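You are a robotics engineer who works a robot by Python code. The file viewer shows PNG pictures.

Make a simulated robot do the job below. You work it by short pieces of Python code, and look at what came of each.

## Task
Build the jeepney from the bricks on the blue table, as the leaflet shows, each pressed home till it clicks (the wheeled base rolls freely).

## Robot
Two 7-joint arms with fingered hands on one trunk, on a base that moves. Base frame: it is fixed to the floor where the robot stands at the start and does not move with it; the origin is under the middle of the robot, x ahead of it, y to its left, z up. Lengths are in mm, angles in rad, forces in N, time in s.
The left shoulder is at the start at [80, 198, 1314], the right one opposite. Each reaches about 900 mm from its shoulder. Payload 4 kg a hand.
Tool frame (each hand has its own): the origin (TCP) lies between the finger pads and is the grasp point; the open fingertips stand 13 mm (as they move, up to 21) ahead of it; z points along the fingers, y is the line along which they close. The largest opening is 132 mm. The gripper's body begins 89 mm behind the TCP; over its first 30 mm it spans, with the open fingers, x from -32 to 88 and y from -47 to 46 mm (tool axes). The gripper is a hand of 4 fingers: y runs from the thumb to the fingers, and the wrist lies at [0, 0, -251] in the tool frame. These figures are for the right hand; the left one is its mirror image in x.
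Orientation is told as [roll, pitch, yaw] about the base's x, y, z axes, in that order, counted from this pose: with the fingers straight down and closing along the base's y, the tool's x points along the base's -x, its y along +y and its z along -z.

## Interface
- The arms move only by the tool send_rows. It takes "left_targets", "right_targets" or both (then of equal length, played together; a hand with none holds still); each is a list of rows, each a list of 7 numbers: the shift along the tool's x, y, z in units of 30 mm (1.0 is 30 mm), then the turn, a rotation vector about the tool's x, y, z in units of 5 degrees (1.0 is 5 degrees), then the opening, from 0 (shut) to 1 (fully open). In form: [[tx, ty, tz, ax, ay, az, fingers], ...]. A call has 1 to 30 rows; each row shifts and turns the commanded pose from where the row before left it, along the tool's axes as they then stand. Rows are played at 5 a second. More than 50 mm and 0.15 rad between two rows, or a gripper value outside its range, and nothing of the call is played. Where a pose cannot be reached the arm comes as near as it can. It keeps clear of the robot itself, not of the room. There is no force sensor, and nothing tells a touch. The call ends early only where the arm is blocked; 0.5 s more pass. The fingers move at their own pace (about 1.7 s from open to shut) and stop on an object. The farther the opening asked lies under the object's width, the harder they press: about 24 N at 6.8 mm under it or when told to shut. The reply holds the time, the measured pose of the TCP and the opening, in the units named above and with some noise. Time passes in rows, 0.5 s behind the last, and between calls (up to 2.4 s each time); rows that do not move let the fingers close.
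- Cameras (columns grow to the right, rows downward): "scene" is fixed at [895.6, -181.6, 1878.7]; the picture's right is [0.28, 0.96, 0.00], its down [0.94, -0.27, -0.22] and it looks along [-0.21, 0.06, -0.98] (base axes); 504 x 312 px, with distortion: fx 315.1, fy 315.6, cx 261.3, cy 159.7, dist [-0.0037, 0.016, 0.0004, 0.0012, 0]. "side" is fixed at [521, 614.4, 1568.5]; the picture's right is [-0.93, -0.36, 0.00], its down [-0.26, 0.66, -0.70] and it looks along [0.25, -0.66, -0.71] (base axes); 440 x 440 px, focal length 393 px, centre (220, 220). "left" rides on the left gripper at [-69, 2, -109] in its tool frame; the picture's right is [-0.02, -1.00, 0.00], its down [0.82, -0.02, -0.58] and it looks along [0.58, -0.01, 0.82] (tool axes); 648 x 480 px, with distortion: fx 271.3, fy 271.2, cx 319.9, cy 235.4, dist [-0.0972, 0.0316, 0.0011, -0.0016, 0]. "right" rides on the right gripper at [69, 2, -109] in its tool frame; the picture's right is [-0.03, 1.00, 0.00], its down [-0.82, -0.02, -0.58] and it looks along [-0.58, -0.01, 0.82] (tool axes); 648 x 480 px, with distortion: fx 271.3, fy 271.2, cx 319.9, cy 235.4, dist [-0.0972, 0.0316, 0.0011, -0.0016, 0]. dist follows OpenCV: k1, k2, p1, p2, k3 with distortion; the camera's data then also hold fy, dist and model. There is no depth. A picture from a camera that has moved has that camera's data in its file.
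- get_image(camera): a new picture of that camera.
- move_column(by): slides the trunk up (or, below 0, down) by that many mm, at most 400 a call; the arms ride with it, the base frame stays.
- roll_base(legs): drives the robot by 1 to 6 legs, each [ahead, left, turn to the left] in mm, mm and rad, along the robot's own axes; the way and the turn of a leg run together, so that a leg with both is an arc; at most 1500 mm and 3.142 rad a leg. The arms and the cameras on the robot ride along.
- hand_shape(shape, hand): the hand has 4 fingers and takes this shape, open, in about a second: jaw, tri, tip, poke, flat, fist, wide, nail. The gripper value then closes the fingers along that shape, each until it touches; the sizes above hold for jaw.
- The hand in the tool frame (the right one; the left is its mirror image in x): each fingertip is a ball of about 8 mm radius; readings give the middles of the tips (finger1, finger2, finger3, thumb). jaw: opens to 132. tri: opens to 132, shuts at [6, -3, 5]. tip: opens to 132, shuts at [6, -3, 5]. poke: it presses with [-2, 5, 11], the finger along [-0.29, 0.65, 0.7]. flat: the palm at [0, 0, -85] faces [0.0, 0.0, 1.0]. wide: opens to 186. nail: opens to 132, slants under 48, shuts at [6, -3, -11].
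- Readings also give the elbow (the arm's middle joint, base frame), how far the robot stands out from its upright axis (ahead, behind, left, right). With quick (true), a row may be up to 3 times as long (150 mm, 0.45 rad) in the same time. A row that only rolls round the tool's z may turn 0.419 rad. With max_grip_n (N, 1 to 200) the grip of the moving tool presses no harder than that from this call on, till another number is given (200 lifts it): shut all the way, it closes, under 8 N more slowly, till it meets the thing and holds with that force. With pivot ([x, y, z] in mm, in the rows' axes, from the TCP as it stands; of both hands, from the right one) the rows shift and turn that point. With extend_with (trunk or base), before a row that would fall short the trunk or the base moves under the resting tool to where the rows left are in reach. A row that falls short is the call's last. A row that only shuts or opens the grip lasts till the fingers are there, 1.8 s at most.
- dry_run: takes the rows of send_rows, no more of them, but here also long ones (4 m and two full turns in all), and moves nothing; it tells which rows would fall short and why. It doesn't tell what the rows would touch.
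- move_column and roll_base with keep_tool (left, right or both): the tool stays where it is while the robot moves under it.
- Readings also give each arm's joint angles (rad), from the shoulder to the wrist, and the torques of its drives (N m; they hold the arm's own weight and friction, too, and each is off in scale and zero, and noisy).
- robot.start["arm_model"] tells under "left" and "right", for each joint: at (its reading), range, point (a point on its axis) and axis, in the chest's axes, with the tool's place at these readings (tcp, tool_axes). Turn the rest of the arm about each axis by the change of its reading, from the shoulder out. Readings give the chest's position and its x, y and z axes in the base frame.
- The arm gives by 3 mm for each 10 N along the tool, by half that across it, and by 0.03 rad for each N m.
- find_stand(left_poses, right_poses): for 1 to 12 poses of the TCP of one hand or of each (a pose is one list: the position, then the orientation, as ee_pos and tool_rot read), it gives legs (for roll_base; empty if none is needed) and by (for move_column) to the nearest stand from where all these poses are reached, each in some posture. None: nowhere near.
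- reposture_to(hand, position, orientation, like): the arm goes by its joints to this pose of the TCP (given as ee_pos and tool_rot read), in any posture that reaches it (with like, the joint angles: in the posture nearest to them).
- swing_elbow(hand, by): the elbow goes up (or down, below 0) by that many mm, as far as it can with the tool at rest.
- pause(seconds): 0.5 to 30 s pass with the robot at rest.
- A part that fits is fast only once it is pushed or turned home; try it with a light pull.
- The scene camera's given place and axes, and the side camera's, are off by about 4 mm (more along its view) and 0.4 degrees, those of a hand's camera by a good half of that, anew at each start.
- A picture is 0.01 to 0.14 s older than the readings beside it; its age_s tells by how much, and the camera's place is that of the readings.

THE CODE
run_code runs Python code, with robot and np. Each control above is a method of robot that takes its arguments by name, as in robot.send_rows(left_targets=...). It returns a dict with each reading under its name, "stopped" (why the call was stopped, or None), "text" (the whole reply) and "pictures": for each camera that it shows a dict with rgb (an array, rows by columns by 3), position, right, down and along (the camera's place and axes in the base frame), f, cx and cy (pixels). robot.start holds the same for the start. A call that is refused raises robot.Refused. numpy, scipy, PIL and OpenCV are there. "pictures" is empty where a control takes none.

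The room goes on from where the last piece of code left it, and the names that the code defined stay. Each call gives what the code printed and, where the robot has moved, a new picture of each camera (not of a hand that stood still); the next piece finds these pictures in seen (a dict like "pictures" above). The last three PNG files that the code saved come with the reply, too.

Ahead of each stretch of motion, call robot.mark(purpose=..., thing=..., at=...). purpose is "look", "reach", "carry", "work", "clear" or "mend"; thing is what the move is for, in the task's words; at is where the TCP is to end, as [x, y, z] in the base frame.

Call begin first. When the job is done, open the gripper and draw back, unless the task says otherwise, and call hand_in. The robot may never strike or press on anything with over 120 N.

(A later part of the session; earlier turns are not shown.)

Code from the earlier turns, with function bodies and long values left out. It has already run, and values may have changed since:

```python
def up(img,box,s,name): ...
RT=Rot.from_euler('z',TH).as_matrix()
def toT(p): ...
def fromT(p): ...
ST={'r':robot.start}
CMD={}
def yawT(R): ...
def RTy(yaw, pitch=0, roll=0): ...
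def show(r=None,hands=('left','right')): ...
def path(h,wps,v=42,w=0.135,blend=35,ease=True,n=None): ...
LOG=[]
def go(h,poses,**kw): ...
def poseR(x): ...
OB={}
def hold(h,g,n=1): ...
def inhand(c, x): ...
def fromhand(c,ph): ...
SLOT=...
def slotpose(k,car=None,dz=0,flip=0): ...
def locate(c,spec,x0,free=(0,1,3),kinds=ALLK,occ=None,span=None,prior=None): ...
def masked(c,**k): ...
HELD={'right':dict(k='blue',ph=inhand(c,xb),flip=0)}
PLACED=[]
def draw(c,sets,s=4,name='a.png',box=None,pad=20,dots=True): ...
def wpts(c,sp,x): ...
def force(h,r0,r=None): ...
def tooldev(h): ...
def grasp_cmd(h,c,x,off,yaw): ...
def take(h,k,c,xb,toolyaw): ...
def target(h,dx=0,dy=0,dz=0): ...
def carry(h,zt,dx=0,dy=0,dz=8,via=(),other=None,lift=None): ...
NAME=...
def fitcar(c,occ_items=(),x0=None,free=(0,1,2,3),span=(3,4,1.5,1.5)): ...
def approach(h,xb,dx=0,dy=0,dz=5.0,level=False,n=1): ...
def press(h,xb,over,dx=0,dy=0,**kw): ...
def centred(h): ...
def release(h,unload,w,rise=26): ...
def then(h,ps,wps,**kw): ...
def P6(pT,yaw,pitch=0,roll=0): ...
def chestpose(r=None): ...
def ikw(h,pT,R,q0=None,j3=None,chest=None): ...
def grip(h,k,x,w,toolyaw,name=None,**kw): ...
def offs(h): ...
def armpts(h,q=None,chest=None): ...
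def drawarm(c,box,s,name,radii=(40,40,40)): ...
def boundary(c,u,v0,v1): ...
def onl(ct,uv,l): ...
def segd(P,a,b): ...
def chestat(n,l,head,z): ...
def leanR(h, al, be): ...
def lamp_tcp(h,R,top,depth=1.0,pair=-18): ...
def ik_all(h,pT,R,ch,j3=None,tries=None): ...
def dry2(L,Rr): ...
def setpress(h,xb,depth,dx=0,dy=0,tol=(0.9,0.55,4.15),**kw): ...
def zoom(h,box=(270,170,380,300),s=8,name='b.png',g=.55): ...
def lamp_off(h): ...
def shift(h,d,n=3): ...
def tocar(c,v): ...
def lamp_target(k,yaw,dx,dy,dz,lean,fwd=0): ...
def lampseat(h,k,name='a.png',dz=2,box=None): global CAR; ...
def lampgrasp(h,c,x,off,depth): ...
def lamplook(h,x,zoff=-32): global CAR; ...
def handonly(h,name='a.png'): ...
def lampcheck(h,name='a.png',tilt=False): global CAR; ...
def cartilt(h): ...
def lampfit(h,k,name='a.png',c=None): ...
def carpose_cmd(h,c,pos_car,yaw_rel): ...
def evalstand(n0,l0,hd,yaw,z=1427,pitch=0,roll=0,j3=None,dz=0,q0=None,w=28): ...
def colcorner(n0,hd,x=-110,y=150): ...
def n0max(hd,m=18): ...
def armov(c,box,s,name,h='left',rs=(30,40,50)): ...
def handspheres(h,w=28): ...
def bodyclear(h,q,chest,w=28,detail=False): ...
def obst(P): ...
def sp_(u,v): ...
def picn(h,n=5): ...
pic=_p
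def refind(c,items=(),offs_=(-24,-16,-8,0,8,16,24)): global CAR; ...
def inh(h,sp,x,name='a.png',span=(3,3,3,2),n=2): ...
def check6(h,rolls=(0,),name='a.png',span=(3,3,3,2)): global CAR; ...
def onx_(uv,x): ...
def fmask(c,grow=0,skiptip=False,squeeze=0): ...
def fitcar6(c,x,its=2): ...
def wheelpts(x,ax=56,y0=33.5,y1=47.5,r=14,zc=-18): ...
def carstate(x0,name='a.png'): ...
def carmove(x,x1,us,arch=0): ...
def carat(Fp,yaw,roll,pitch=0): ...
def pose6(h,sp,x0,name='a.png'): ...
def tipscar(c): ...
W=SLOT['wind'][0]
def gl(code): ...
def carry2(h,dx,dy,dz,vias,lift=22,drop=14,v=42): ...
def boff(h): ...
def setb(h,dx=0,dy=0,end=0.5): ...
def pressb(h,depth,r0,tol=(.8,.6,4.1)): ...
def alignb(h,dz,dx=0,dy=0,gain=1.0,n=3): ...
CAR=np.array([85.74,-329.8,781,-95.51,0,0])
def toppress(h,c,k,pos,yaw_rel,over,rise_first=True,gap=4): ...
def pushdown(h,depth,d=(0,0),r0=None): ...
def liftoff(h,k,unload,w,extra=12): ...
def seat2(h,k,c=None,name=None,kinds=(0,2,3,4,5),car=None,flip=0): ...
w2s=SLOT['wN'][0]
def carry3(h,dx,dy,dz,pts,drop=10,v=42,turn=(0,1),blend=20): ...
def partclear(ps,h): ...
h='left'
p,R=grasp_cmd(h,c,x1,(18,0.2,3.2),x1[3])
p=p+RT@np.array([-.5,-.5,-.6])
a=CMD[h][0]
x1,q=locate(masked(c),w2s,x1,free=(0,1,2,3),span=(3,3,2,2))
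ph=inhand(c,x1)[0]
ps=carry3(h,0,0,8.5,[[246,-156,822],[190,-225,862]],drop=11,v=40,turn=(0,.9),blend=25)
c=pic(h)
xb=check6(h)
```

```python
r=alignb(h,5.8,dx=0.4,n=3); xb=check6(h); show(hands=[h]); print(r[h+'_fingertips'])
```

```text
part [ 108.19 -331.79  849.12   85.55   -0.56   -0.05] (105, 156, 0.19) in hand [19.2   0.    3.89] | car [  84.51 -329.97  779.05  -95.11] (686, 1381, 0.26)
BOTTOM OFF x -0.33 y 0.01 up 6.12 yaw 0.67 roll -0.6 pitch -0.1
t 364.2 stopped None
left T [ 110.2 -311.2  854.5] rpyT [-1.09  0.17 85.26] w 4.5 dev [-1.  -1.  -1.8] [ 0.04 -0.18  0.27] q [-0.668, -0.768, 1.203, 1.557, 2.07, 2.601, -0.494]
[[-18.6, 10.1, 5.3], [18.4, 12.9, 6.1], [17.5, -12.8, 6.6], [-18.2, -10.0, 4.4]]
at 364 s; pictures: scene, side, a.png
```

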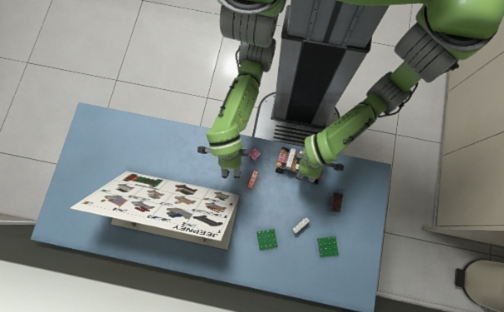

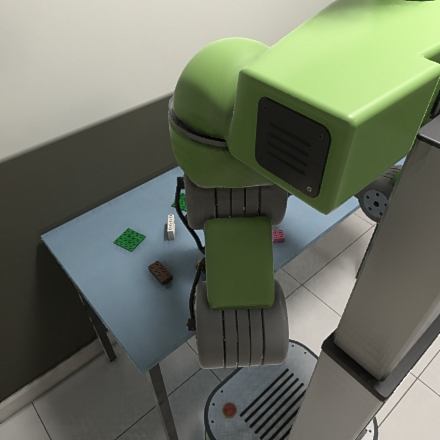

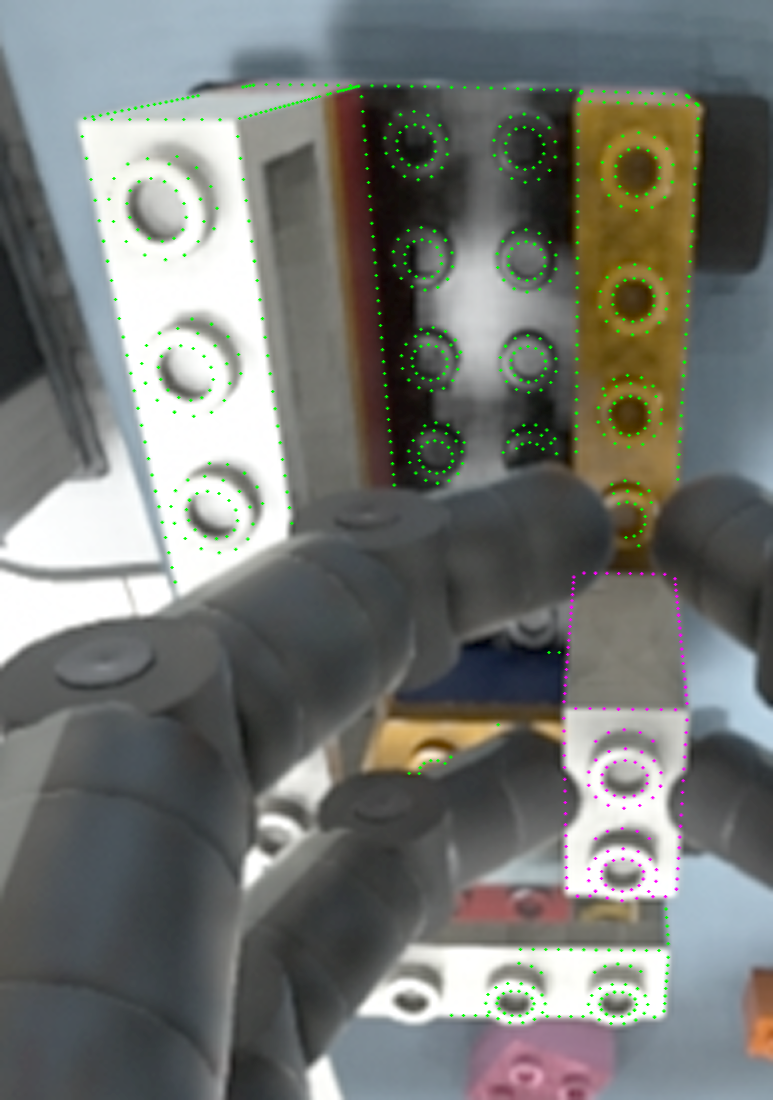

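```python
robot.mark(purpose='work',thing=NAME['wF'],at=(CMD[h][0]-[0,0,6]).tolist())
r0=ST['r']; r=shift(h,[0,0,-4.5]); print('F',force(h,r0)); xb=check6(h); o=boff(h)
if abs(o[0])<1.0 and abs(o[1])<.55 and o[2]<4.4:
    p,R,g=CMD[h]; r=go(h,[(p-[0,0,d],R,g) for d in (4,7.5,7.5,4)]); print('F',force(h,r0),r[h+'_fingertips']); xb=check6(h,span=(3,3,6,2)); centred(h)
```

```text
F 5.0
part [ 108.92 -331.56  848.55   85.55   -0.33    0.95] (104, 156, 0.21) in hand [18.97  0.12  2.91] | car [  85.27 -330.91  780.2   -95.1 ] (662, 1380, 0.29)
BOTTOM OFF x -0.77 y -0.38 up 4.44 yaw 0.65 roll -0.3 pitch 1.0
at 365 s; pictures: scene, side, a.png
```

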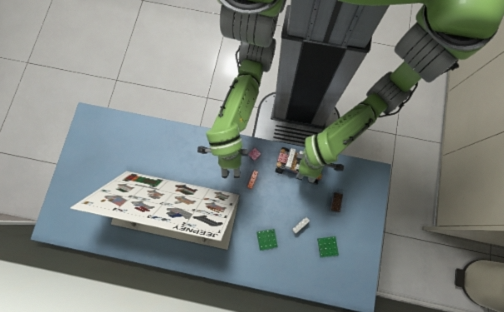

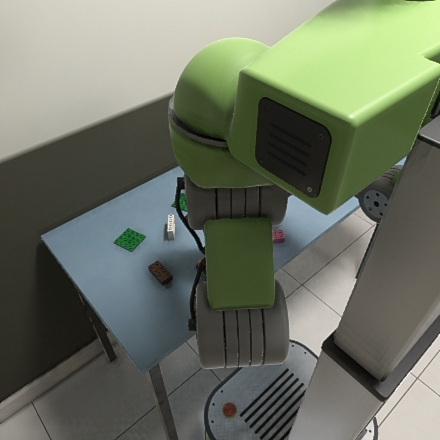

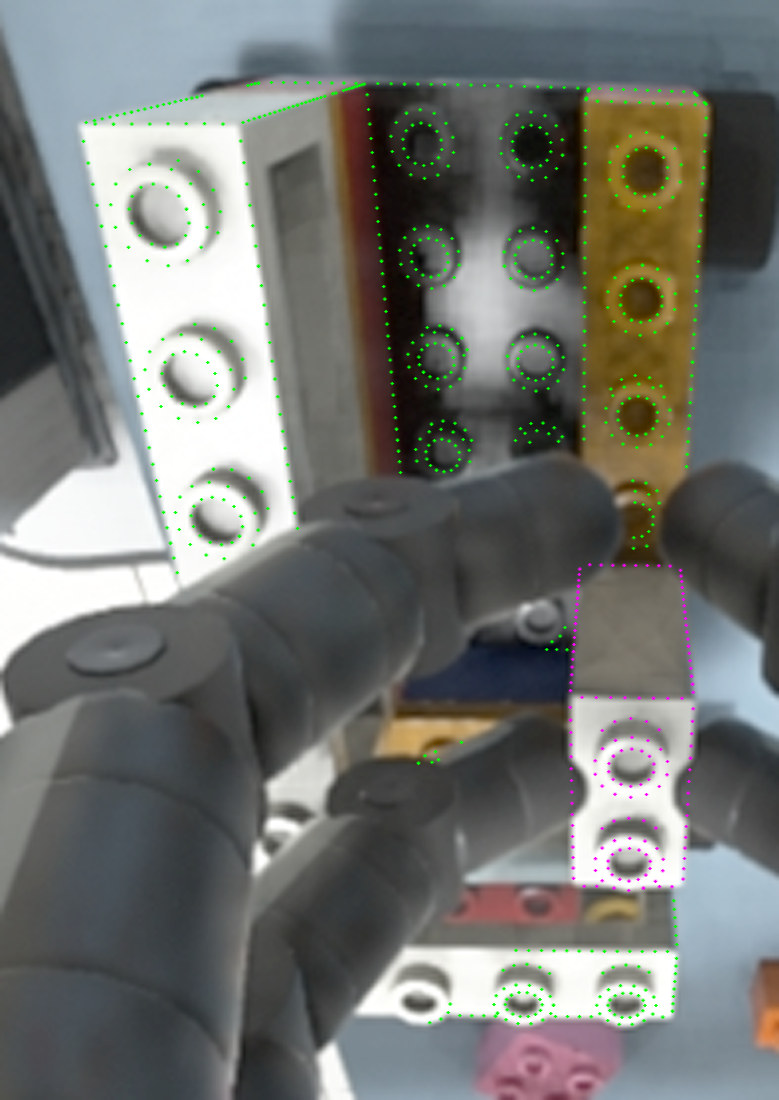

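```python
p,R,g=CMD[h]; ex=RT@poseR(CAR)[:,0]; ey=RT@poseR(CAR)[:,1]; q=p+ex*.3+ey*.3
r=go(h,[(q-[0,0,d],R,g) for d in (3.5,6.5,6.5,3)]); print('F',force(h,r0),r[h+'_fingertips']); xb=check6(h,span=(3,3,6,2)); centred(h)
```

```text
F 3.4 [[-18.6, 10.1, 5.3], [18.4, 12.9, 6.1], [18.6, -12.3, 5.7], [-18.2, -10.0, 4.4]]
part [ 107.48 -331.92  846.34   85.3    -0.46   -0.07] (101, 156, 0.26) in hand [18.97  0.45  2.73] | car [  83.71 -330.86  780.61  -95.05] (647, 1381, 0.29)
BOTTOM OFF x -1.15 y -0.07 up 1.78 yaw 0.35 roll -0.5 pitch -0.1
up if centred 0.39
at 367 s; pictures: scene, left, side, a.png
```

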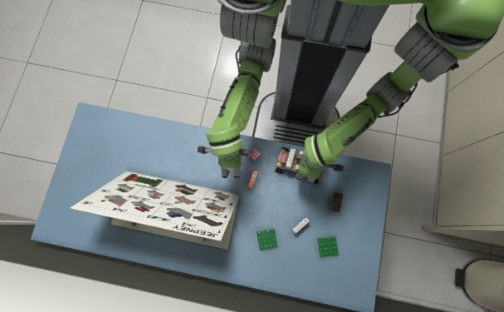

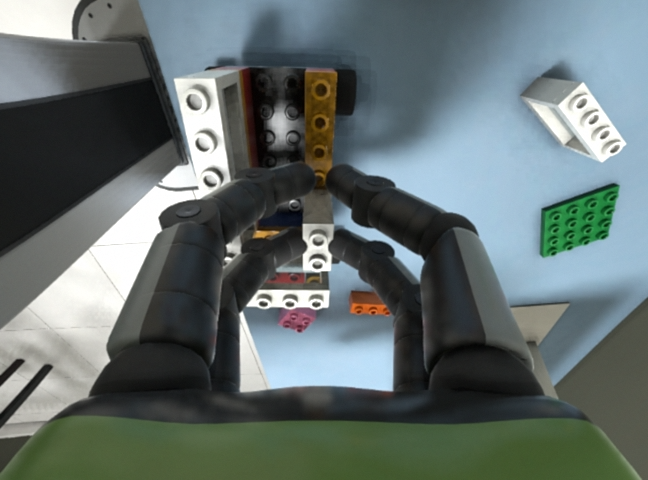

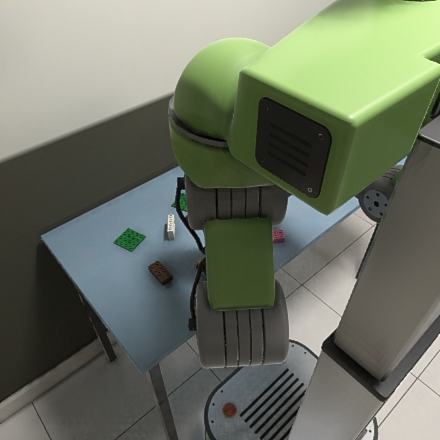

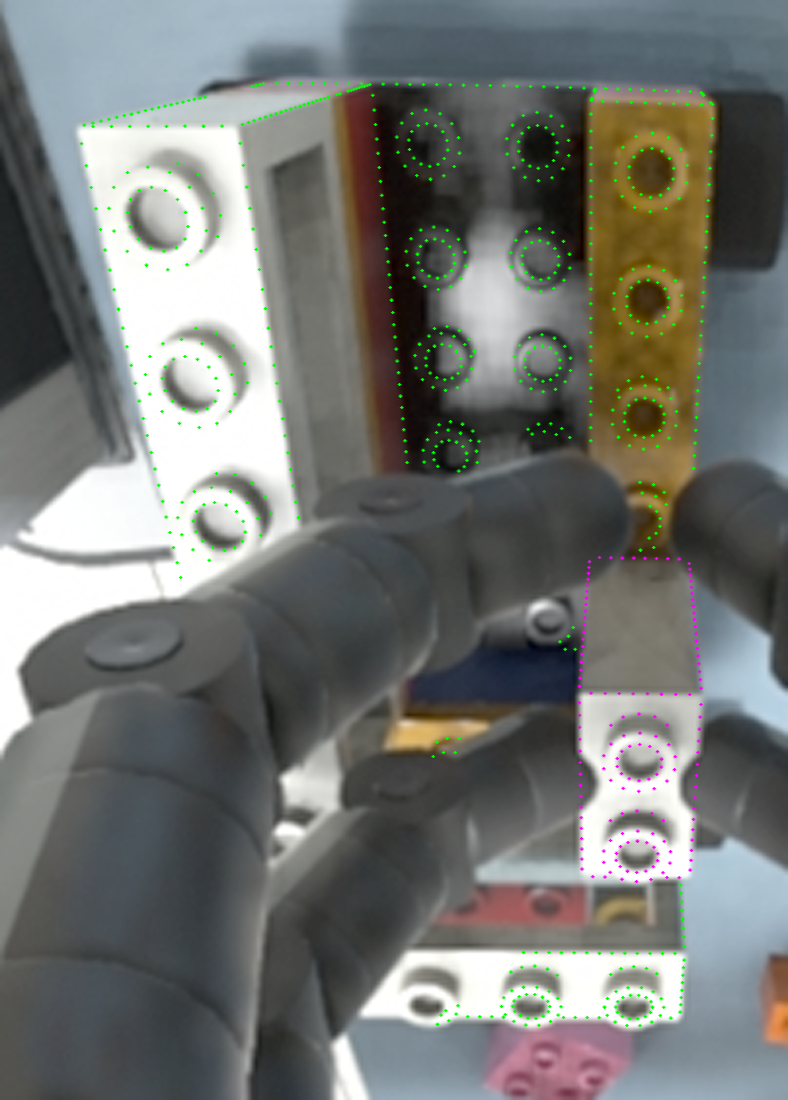

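```python
p,R,g=CMD[h]; robot.mark(purpose='clear',thing=NAME['wF'],at=(p+[0,0,1.5]).tolist())
r=go(h,[(p+[0,0,1.5],R,g),(p+[0,0,1.5],R,31/132)]); print(r[h+'_gripper_width'],r[h+'_fingertips'])
PLACED.append('wF'); c=picn(h,5); refind(c,offs_=(-12,-6,0,6,12)); seat2(h,'wF',c,name='a.png'); seat2(h,'wN',c); seat2(h,'WN',c); seat2(h,'wind',c); print(tipscar(c))
```

```text
28.3 [[-17.6, 23.7, 6.0], [17.8, 13.2, 0.8], [17.8, -13.3, 1.2], [-19.3, -23.4, 5.2]]
refind [(0.63, 0), (0.52, 6), (0.46, -6), (0.44, -12)] [  86.56 -331.07  780.63  -95.24]
wF up 0.22 (res 0.48) | up 3.20 roll 2.15 pitch -0.91 (100/148 res 0.34) car [  86.7  -331.12  782.23  -95.52] (605, 1383, 0.45)
wN up -0.50 (res 0.49) | up 0.08 roll -1.47 pitch -1.41 (20/167 res 0.36) car [  86.72 -331.12  782.17  -95.39] (661, 1410, 0.44)
WN up -1.62 (res 0.42) | up 0.40 roll 1.11 pitch -0.56 (79/269 res 0.30) car [  86.16 -331.17  778.89  -95.27] (563, 1273, 0.49)
wind up 1.93 (res 0.55) | up 2.25 roll -1.41 pitch -2.27 (94/233 res 0.30) car [  86.95 -331.01  782.55  -95.01] (566, 1319, 0.47)
[[-38.0, -0.2, 62.1], [-2.6, 10.6, 67.2], [-2.9, 37.1, 66.7], [-40.0, 46.9, 62.7]]
at 368 s; pictures: scene, left, side, a.png
```

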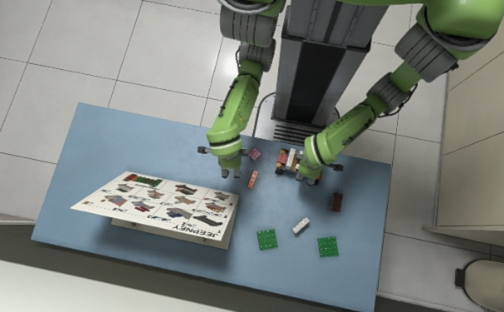

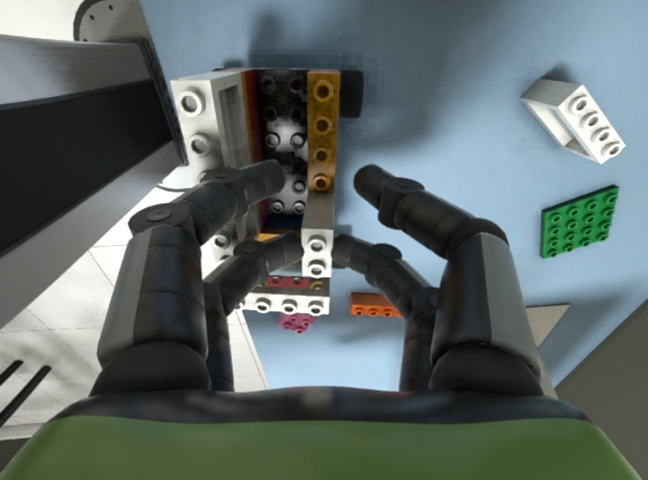

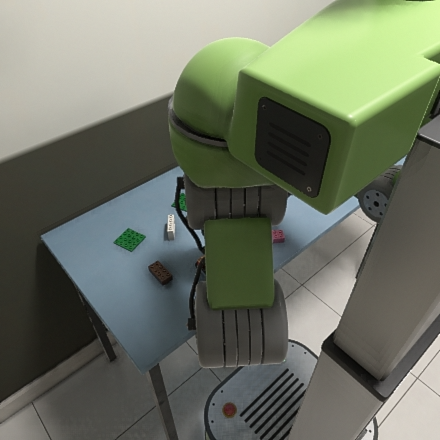

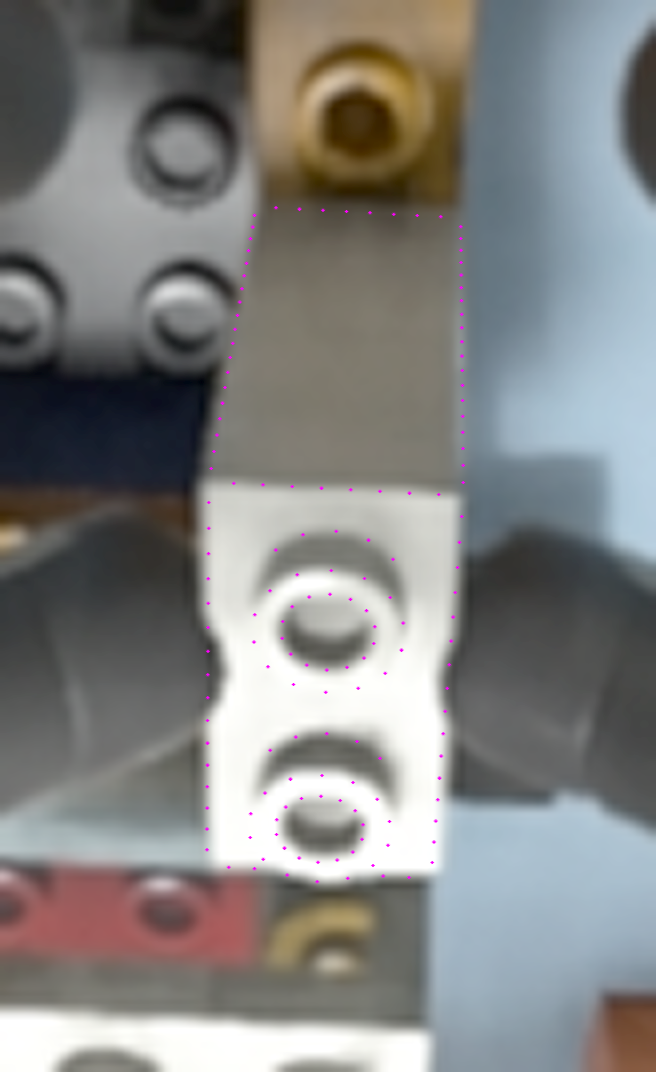

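```python
c=picn(h,3); up(c['rgb'],(160,50,440,340),4,'a.png')
print(robot.get_image(camera='left').keys())
for e in LOG[-4:]: print(e[0],e[1]['left_gripper_width'],e[1]['left_fingertips'],toT(np.array(e[1]['left_ee_pos'])).round(1),toT(e[2]['left'][0]).round(1))
x0=CAR.copy(); res=[]
for ro,pi_,dz in ((0,0,0),(3,0,2),(0,-2,2),(2,-1,3),(0,0,4)):
    x=x0.copy(); x[4]=ro; x[5]=pi_; x[2]=780.5+dz; x,q,E,cB=fitcar6(c,x); res.append((q[0]/q[1]/q[2]**.5,x,q))
res.sort(key=lambda t:-t[0])
for t in res[:3]: print(t)
```

```text
dict_keys(['stopped', 'text', 'taken', 'pictures'])
364.2 4.5 [[-18.6, 10.1, 5.3], [18.4, 12.9, 6.1], [17.5, -12.8, 6.6], [-18.2, -10.0, 4.4]] [ 110.2 -311.2  854.5] [ 111.1 -310.2  856.3]
365.3 4.4 [[-18.6, 10.1, 5.3], [18.4, 12.9, 6.1], [17.5, -12.8, 6.6], [-18.2, -10.0, 4.4]] [ 109.3 -310.   852.3] [ 111.1 -310.2  851.8]
366.6 4.4 [[-18.6, 10.1, 5.3], [18.4, 12.9, 6.1], [18.6, -12.3, 5.7], [-18.2, -10.0, 4.4]] [ 110.7 -312.8  849.1] [ 111.4 -310.5  848.8]
368.1 28.3 [[-17.6, 23.7, 6.0], [17.8, 13.2, 0.8], [17.8, -13.3, 1.2], [-19.3, -23.4, 5.2]] [ 110.4 -312.4  849. ] [ 111.4 -310.5  850.3]
(1.089738431933752, array([  88.3 , -330.9 ,  783.95,  -94.29,    3.65,   -0.02]), (892, 1520, 0.29))
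(1.0885167520773238, array([  88.3 , -330.9 ,  783.95,  -94.29,    3.65,   -0.02]), (891, 1520, 0.29))
(1.0885167520773238, array([  88.3 , -330.9 ,  783.95,  -94.29,    3.65,   -0.02]), (891, 1520, 0.29))
at 368 s; pictures: a.png
```

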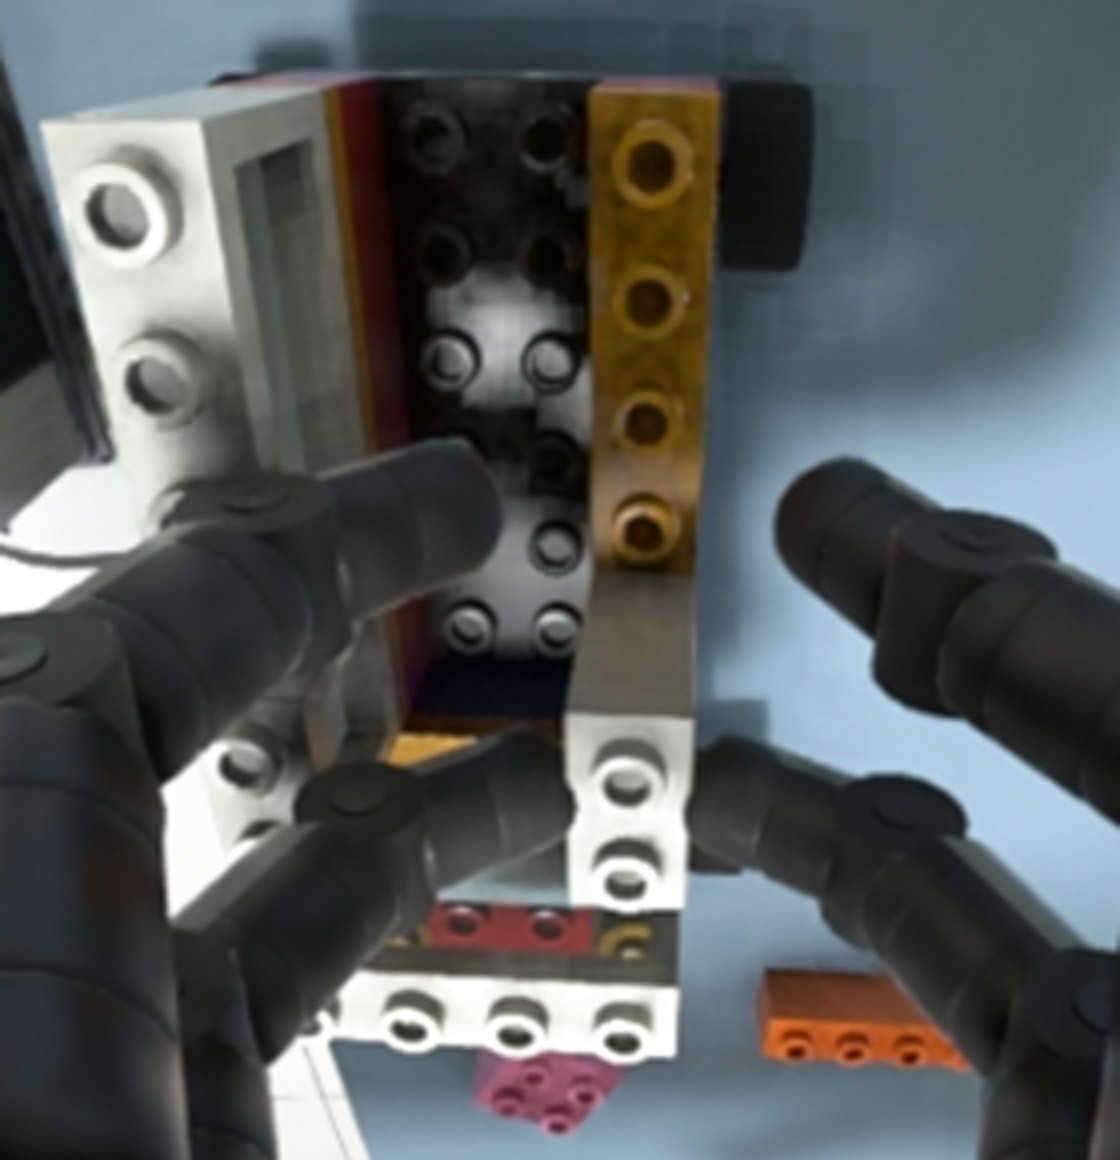

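```python
robot.mark(purpose='mend',thing=NAME['wF'],at=CMD[h][0].tolist())
r=go(h,hold(h,41/132,2)); print(r['clock'],r[h+'_gripper_width'],r[h+'_fingertips'])
c=picn(h,5); CAR=np.array([85,-330.8,780.5,-95,0,0]); refind(c,offs_=(-12,-6,0,6,12)); print(tipscar(c)); x,q,E,cB=fitcar6(c,CAR); print(x,q)
```

```text
369.4 41.0 [[-17.7, 30.1, 5.0], [17.9, 27.9, 4.4], [18.2, -28.7, 5.2], [-17.9, -28.4, 6.5]]
refind [(0.58, 0), (0.53, 6), (0.51, -6), (0.48, -12)] [  83.42 -331.07  780.24  -96.44]
[[-38.2, -5.8, 63.8], [-2.7, -2.5, 64.4], [-4.0, 54.0, 64.4], [-40.1, 52.7, 63.2]]
[  83.72 -331.65  780.36  -96.31    0.55   -0.99] (621, 1526, 0.48)
at 370 s; pictures: scene, left, side
```

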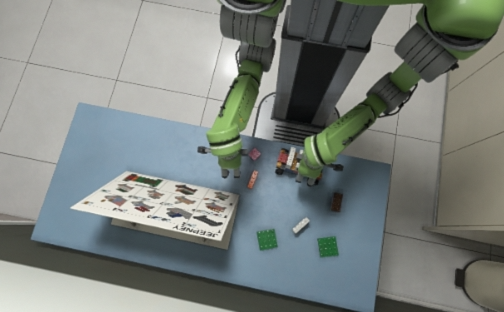

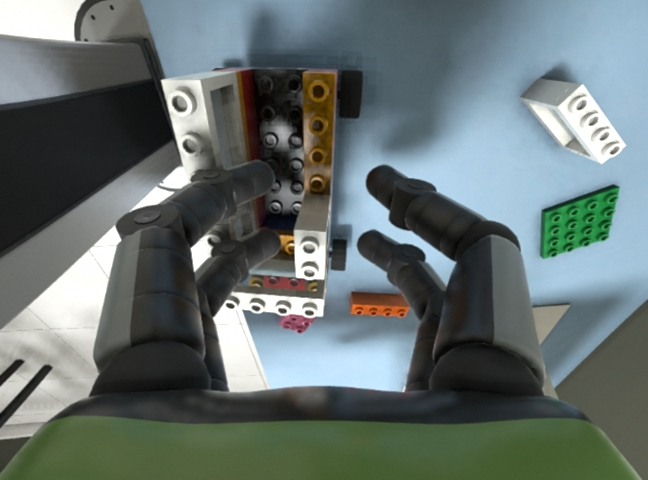

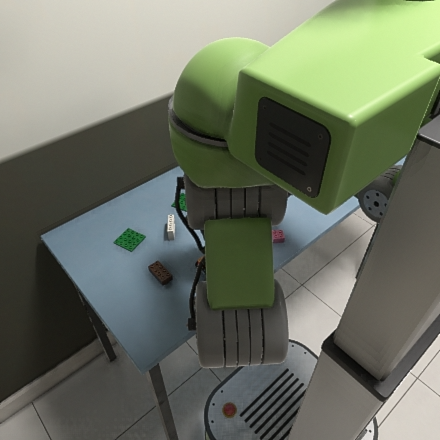

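```python
res=[]
for ro in (3,5,7,9):
  for yw in (-94,-96):
    x=np.array([88.3,-330.9,780.5+ro*.8,yw,ro,0]); x[0]-= (ro-3.65)*.55; x,q,E,cB=fitcar6(c,x); res.append((q[0]/q[1]/q[2]**.5,x,q,E))
res.sort(key=lambda t:-t[0])
for t in res[:3]: print(t[:3])
_,xc,q,E=res[0]
print('tips in car',[(poseR(xc).T@(c['tcp']+c['Rt']@t-xc[:3])).round(1).tolist() for t in np.array(c['tips'])])
draw(cB,[E[0]@poseR(xc).T+xc[:3]][:0]+[wpts(c,w2s,slotpose('wF',xc)),E[0]@poseR(xc).T+xc[:3]],s=4.5)
up(c['rgb'],(130,50,400,340),4,'b.png')
```

```text
(1.184201360090688, array([  86.87, -330.66,  785.45,  -94.23,    5.69,   -0.11]), (1006, 1551, 0.3))
(1.184201360090688, array([  86.87, -330.66,  785.46,  -94.23,    5.69,   -0.11]), (1006, 1551, 0.3))
(1.1651318310967704, array([  86.87, -330.66,  785.43,  -94.24,    5.7 ,   -0.1 ]), (1012, 1560, 0.31))
tips in car [[-37.8, -1.9, 59.0], [-2.2, -0.0, 59.5], [-1.4, 56.3, 54.0], [-37.5, 56.3, 52.6]]
at 370 s; pictures: a.png, b.png
```

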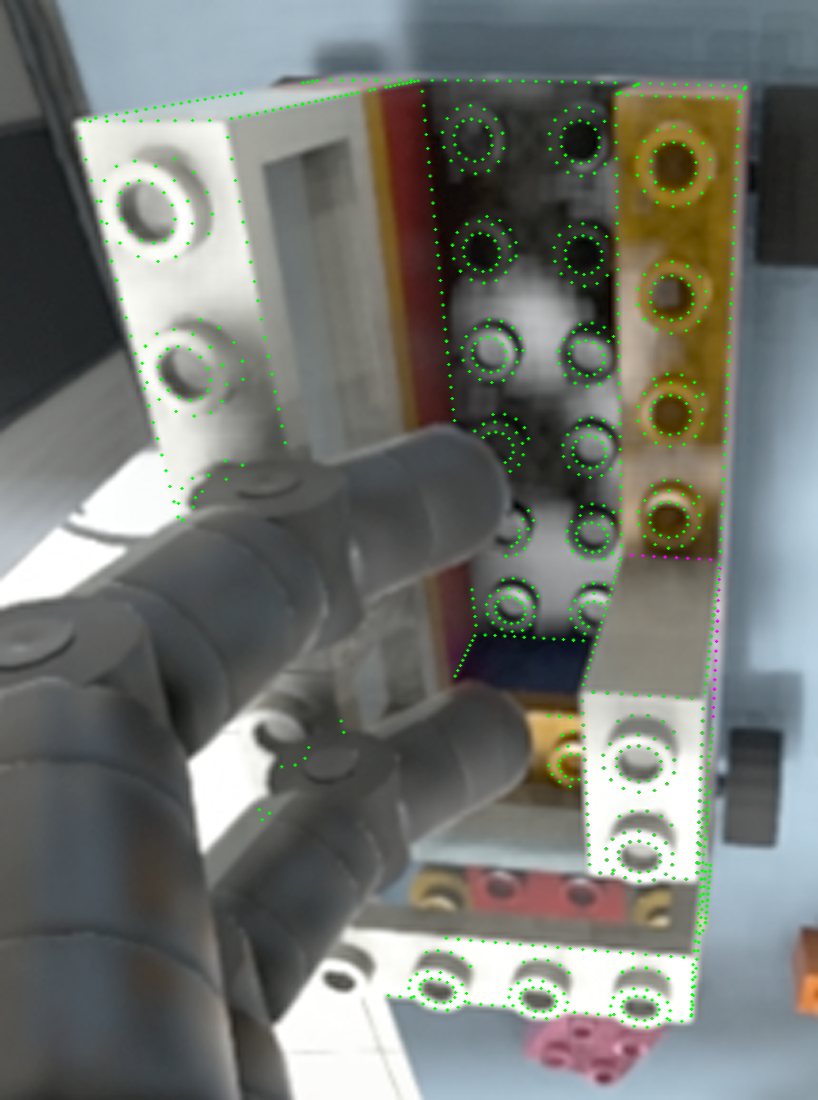

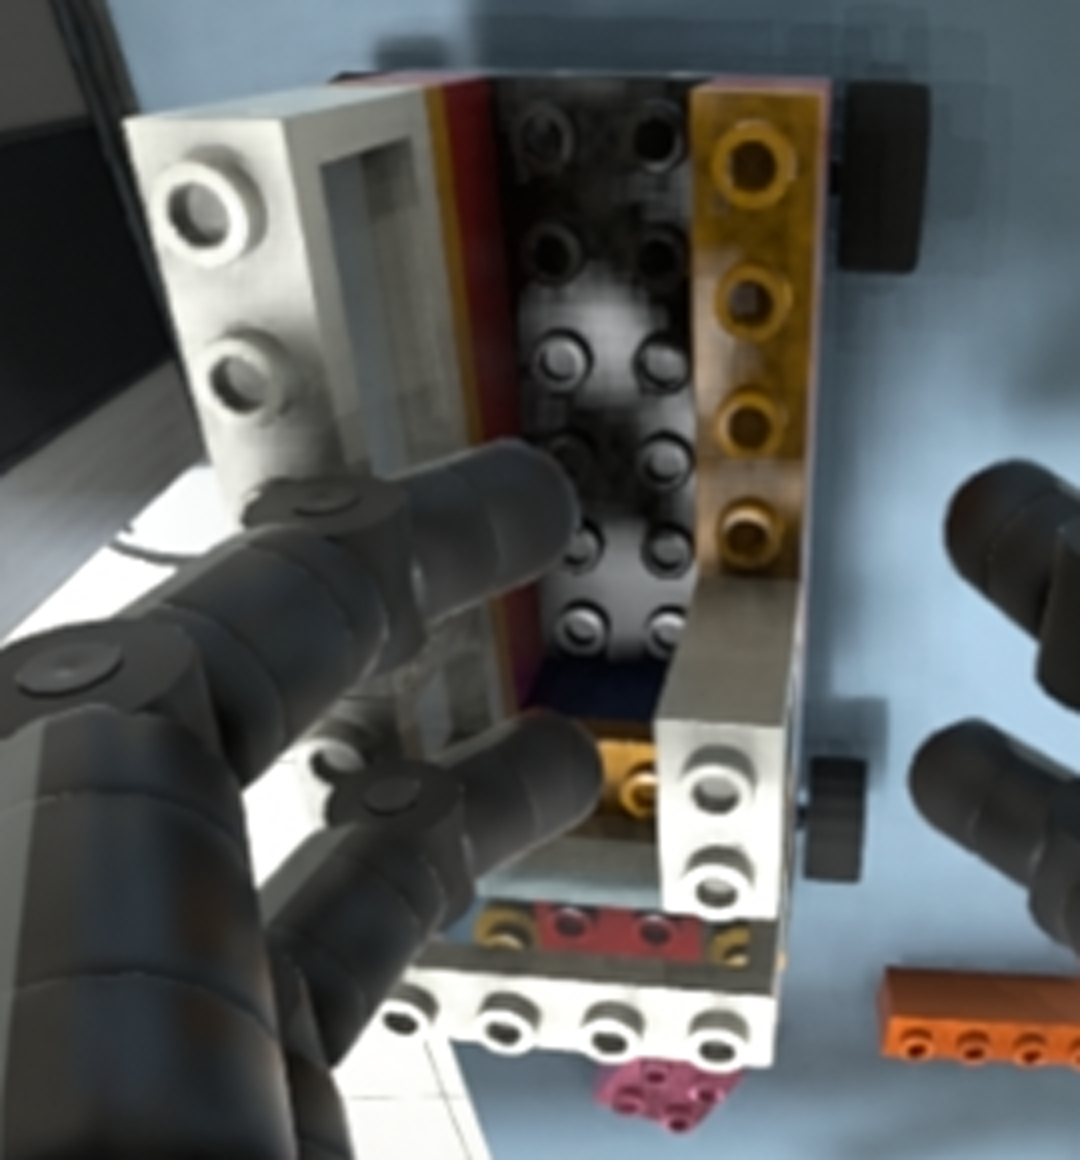

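```python
p,R,g=CMD[h]; CAR=np.array([89,-330.8,780.5,-94.3,0,0]); ey=RT@poseR(CAR)[:,1]
robot.mark(purpose='mend',thing='wheeled base',at=(p+ey*5+[0,0,23]).tolist())
r=go(h,[(p+ey*a+[0,0,b],R,g) for a,b in ((2.5,1.5),(5,4),(7,8),(7,15),(5,23))]); print(r['clock'],r[h+'_gripper_width'],r[h+'_fingertips'])
c=picn(h,5); refind(c,offs_=(-12,-6,0,6,12)); print(tipscar(c)); x,q,E,cB=fitcar6(c,CAR); print(x,q)
seat2(h,'wF',c,name='a.png'); seat2(h,'wN',c); seat2(h,'WN',c); seat2(h,'wind',c)
```

```text
371.0 40.5 [[-17.6, 29.1, 4.8], [17.9, 27.9, 4.4], [18.2, -28.7, 5.2], [-17.9, -28.4, 6.5]]
refind [(1.28, 0), (1.28, -6), (0.84, -12), (0.8, 12)] [  90.16 -329.67  780.92  -94.33]
[[-38.3, -6.3, 85.3], [-2.8, -5.4, 85.8], [-1.9, 51.2, 86.2], [-38.0, 51.3, 84.8]]
[  90.13 -329.65  780.95  -94.34   -0.19    0.08] (1039, 1528, 0.3)
wF up 0.33 (res 0.37) | up 1.00 roll -0.10 pitch -0.59 (128/150 res 0.31) car [  90.14 -329.71  780.77  -94.32] (929, 1374, 0.28)
wN up 0.15 (res 0.21) | up 1.81 roll -0.80 pitch -1.75 (22/169 res 0.18) car [  90.16 -329.67  780.91  -94.33] (1031, 1401, 0.3)
WN up -0.07 (res 0.25) | up 0.30 roll -0.25 pitch 0.09 (149/269 res 0.20) car [  90.19 -329.67  781.05  -94.31] (909, 1256, 0.3)
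wind up 0.27 (res 0.37) | up 1.80 roll -2.38 pitch -0.02 (124/236 res 0.28) car [  90.14 -329.67  780.87  -94.35] (928, 1306, 0.27)
at 371 s; pictures: scene, left, side, a.png
```

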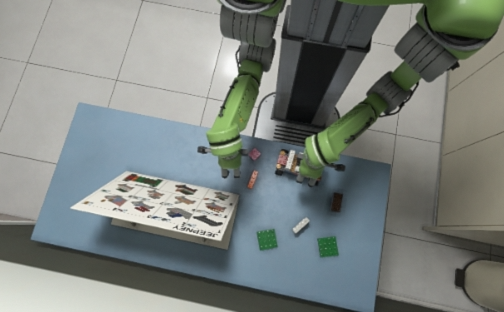

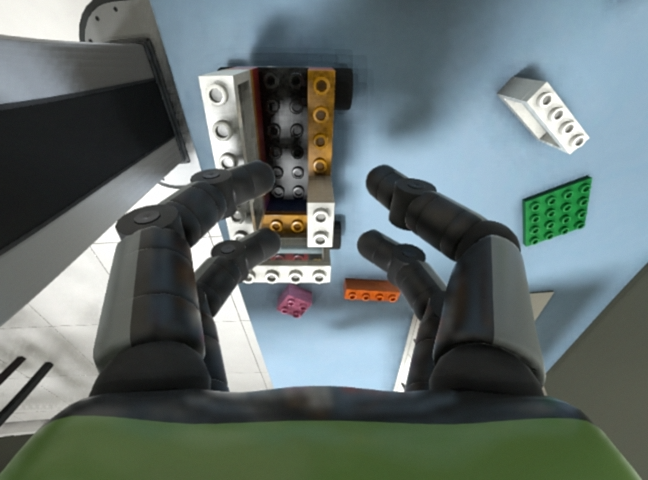

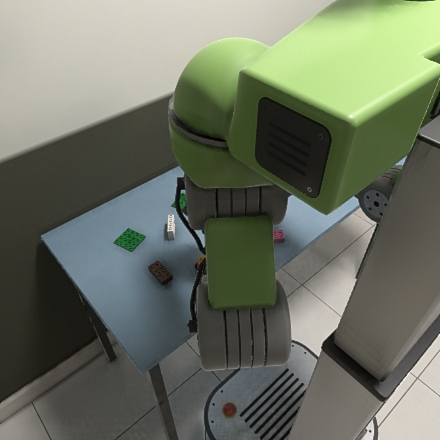

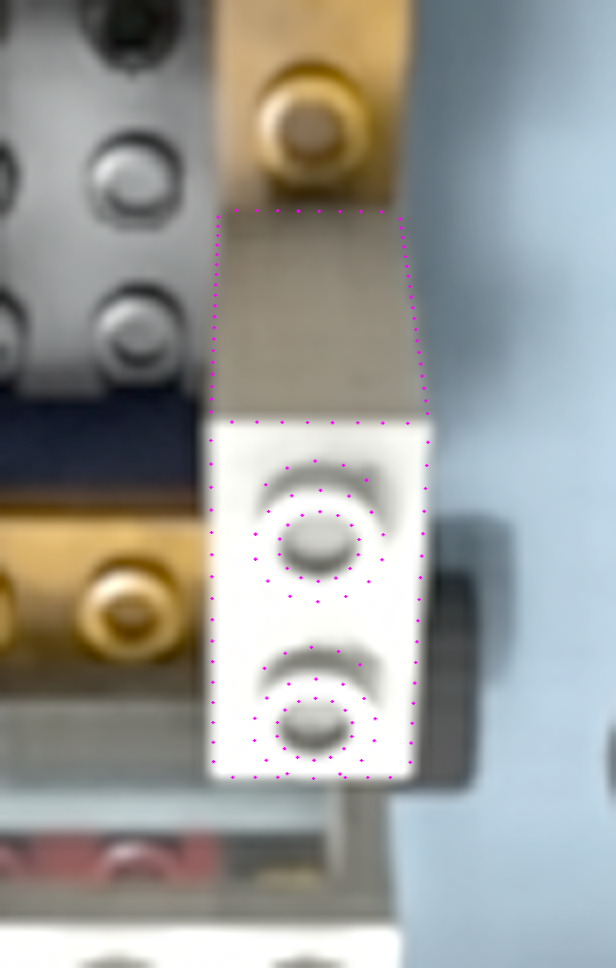

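```python
p1,R1=carpose_cmd(h,c,[-18,24,85],180)
robot.mark(purpose='work',thing=NAME['wF'],at=(p1-[0,0,5]).tolist())
p,R,g=CMD[h]
r=go(h,[((p+p1)/2,R1,22/132),(p1,R1,8/132),(p1,R1,0)])
c=picn(h,2); refind(c,offs_=(-6,0,6)); tc=np.array(tipscar(c)); print(tc); m=tc[[1,2]].mean(0); print(m)
if abs(m[0])<3 and abs(m[1]-24)<2.5:
    r=pushdown(h,m[2]-76+12,(-m[0]*.8,(24-m[1])*.8))
    r=liftoff(h,'wF',14,30,8)
    c=picn(h,5); refind(c,offs_=(-12,-6,0,6,12)); seat2(h,'wF',c,name='a.png'); seat2(h,'wind',c); seat2(h,'WN',c)
```

```text
refind [(0.84, 0), (0.65, -6), (0.47, 6)] [  90.82 -329.16  781.29  -94.32]
[[-35.7  16.6  78.5]
 [  0.6  17.8  80.1]
 [  1.1  28.6  78.7]
 [-34.6  29.5  78.5]]
[ 0.85 23.2  79.4 ]
F 26.6 [[-17.8, 5.8, 4.6], [17.7, 6.5, 3.7], [18.2, -3.1, 4.4], [-18.1, -3.3, 4.9]] dev z 10.0
refind [(1.19, 0), (0.91, -6), (0.81, -12), (0.7, 6)] [  88.47 -329.8   780.11  -94.29]
wF up 0.25 (res 0.34) | up 7.34 roll -0.07 pitch -4.56 (127/152 res 0.22) car [  88.44 -329.84  779.93  -94.3 ] (805, 1354, 0.28)
wind up 0.09 (res 0.41) | up 1.61 roll -2.14 pitch -0.07 (99/237 res 0.40) car [  88.48 -329.81  780.07  -94.3 ] (836, 1286, 0.27)
WN up -0.29 (res 0.19) | up -0.02 roll -0.11 pitch -0.12 (159/269 res 0.19) car [  88.53 -329.75  780.14  -94.25] (787, 1249, 0.31)
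at 375 s; pictures: scene, left, side, a.png
```

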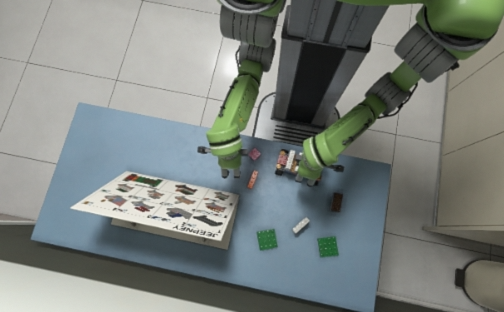

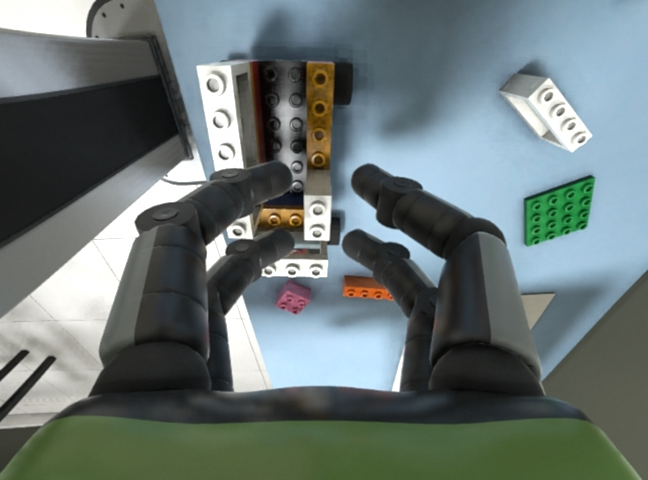

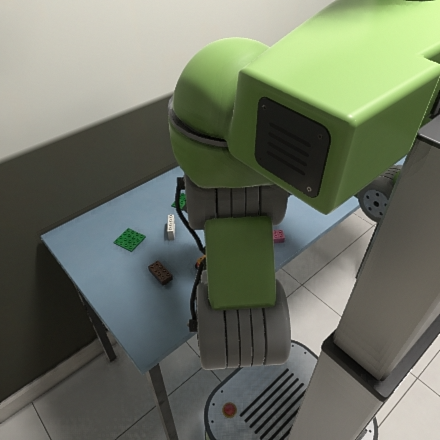

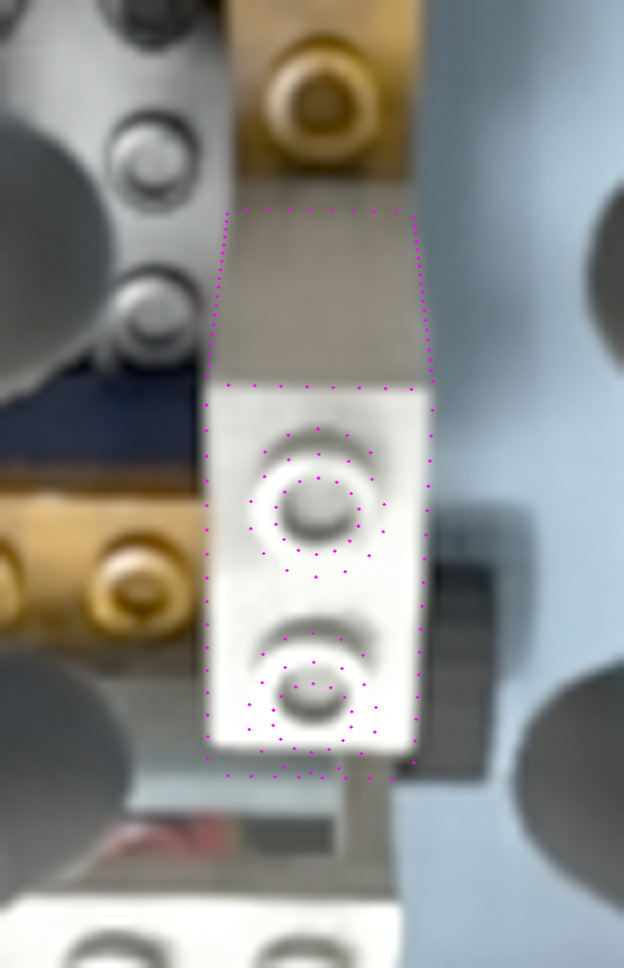

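```python
x=OB['W2'][1]; x1,q=locate(masked(c),W,x,free=(0,1,3),span=(5,5,0,3)); print(x1,q); x=x1
pT=x[:3]+[0,0,28]; a=toT(CMD[h][0])
ps=path(h,[(fromT([170,-302,868]),RTy(100),30/132),(fromT([pT[0]-8,pT[1]-1,834]),RTy(x[3]),None),(fromT(pT),RTy(x[3]),30/132)],blend=25)
print([toT(q[0]).round().tolist() for q in ps])
robot.mark(purpose='reach',thing=NAME['WF'],at=ps[-1][0].tolist())
r=go(h,ps+[ps[-1]]); show(hands=[h])
c=picn(h,2); cm=masked(c); x1,q=locate(cm,W,x,free=(0,1,2,3),span=(5,5,2,3)); print(x1,q,inhand(c,x1)[0])
draw(cm,[wpts(c,W,x1)],s=6,pad=40)
```

```text
[ 288.73 -289.14  787.2   142.23    0.      0.  ] (250, 305, 0.24)
[[132.0, -310.0, 872.0], [157.0, -305.0, 869.0], [179.0, -301.0, 865.0], [198.0, -299.0, 859.0], [216.0, -297.0, 854.0], [235.0, -295.0, 848.0], [254.0, -293.0, 842.0], [272.0, -291.0, 837.0], [284.0, -290.0, 826.0], [289.0, -289.0, 815.0]]
t 377.8 stopped None
left T [ 288.9 -288.9  813.6] rpyT [  0.17   0.11 142.21] w 29.3 dev [ 0.1  0.3 -1.6] [-0.21  0.01 -0.02] q [-0.367, -0.005, 0.677, 1.251, 2.173, 2.482, 0.295]
[ 290.62 -289.13  788.31  142.02    0.      0.  ] (226, 256, 0.23) [ 1.95 -2.55 26.88]
at 378 s; pictures: scene, left, side, a.png
```

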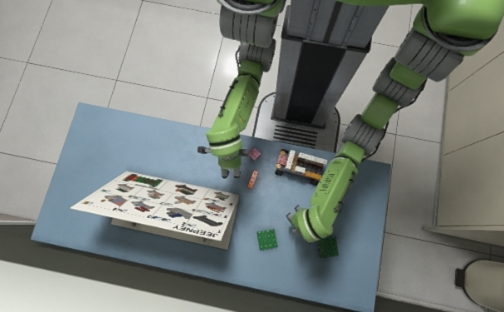

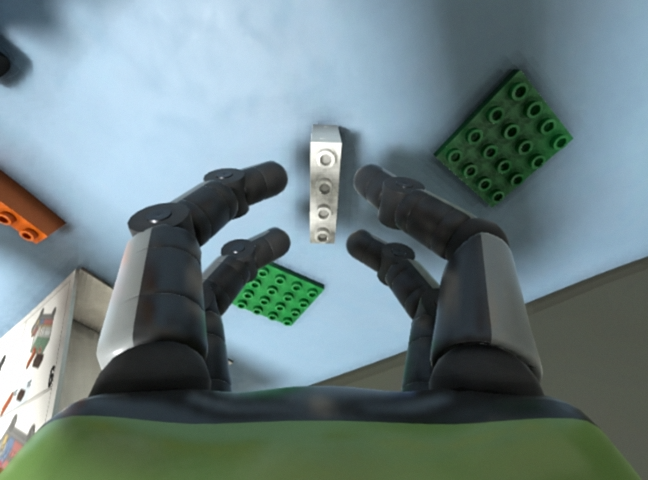

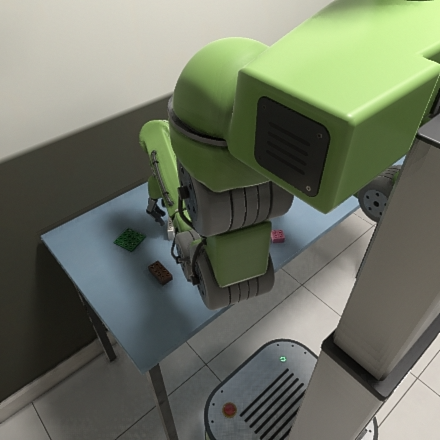

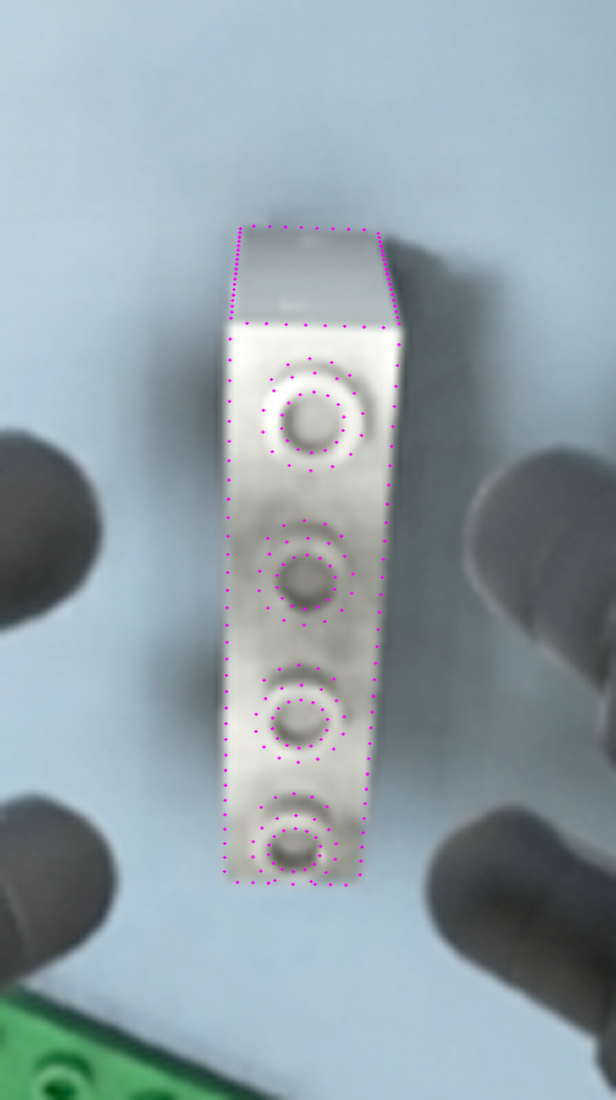

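```python
G=SLOT['greenR'][0]
for k_ in ('green2','green1'):
    xg,q=locate(cm,G,OB[k_][1],free=(0,1,3),span=(5,5,0,3)); print(k_,xg,q); OB[k_][1]=xg
p,R=grasp_cmd(h,c,x1,(0,0.2,4.2),x1[3]); a=CMD[h][0]
robot.mark(purpose='reach',thing=NAME['WF'],at=p.tolist())
r=go(h,path(h,[(np.r_[p[:2],a[2]-8],R,29/132),(p,R,26/132)],n=5,blend=5))
c=pic(h); x1,q=locate(masked(c),W,x1,free=(0,1,2,3),span=(3,3,2,2)); print(x1,q,inhand(c,x1)[0])
ph=inhand(c,x1)[0]
if abs(ph[0])<3 and abs(ph[1]-.2)<1.5 and abs(ph[2]-3.7)<1.2: xb=grip(h,'WF',x1,8,85,name='a.png')
```

```text
green2 [ 343.24 -181.89  755.2    18.43    0.      0.  ] (621, 681, 0.33)
green1 [ 360.57 -392.73  755.23   22.      0.      0.  ] (367, 711, 0.3)
[ 290.41 -290.23  786.44  142.13    0.      0.  ] (227, 254, 0.2) [-0.22 -0.67  3.89]
w 12.1 [[-18.6, 14.3, 4.2], [18.2, 12.6, 4.1], [18.0, -13.5, 4.9], [-18.3, -12.1, 5.4]]
[ 289.73 -291.04  787.66  143.45    0.      0.  ] (214, 254, 0.24) [ 289.63 -290.97  787.82  143.39    0.29   -0.48] (210, 254, 0.23) in hand [-0.4   0.47  2.53]
flip (np.float64(0.6673807513371912), 180)
at 380 s; pictures: scene, left, side, a.png
```

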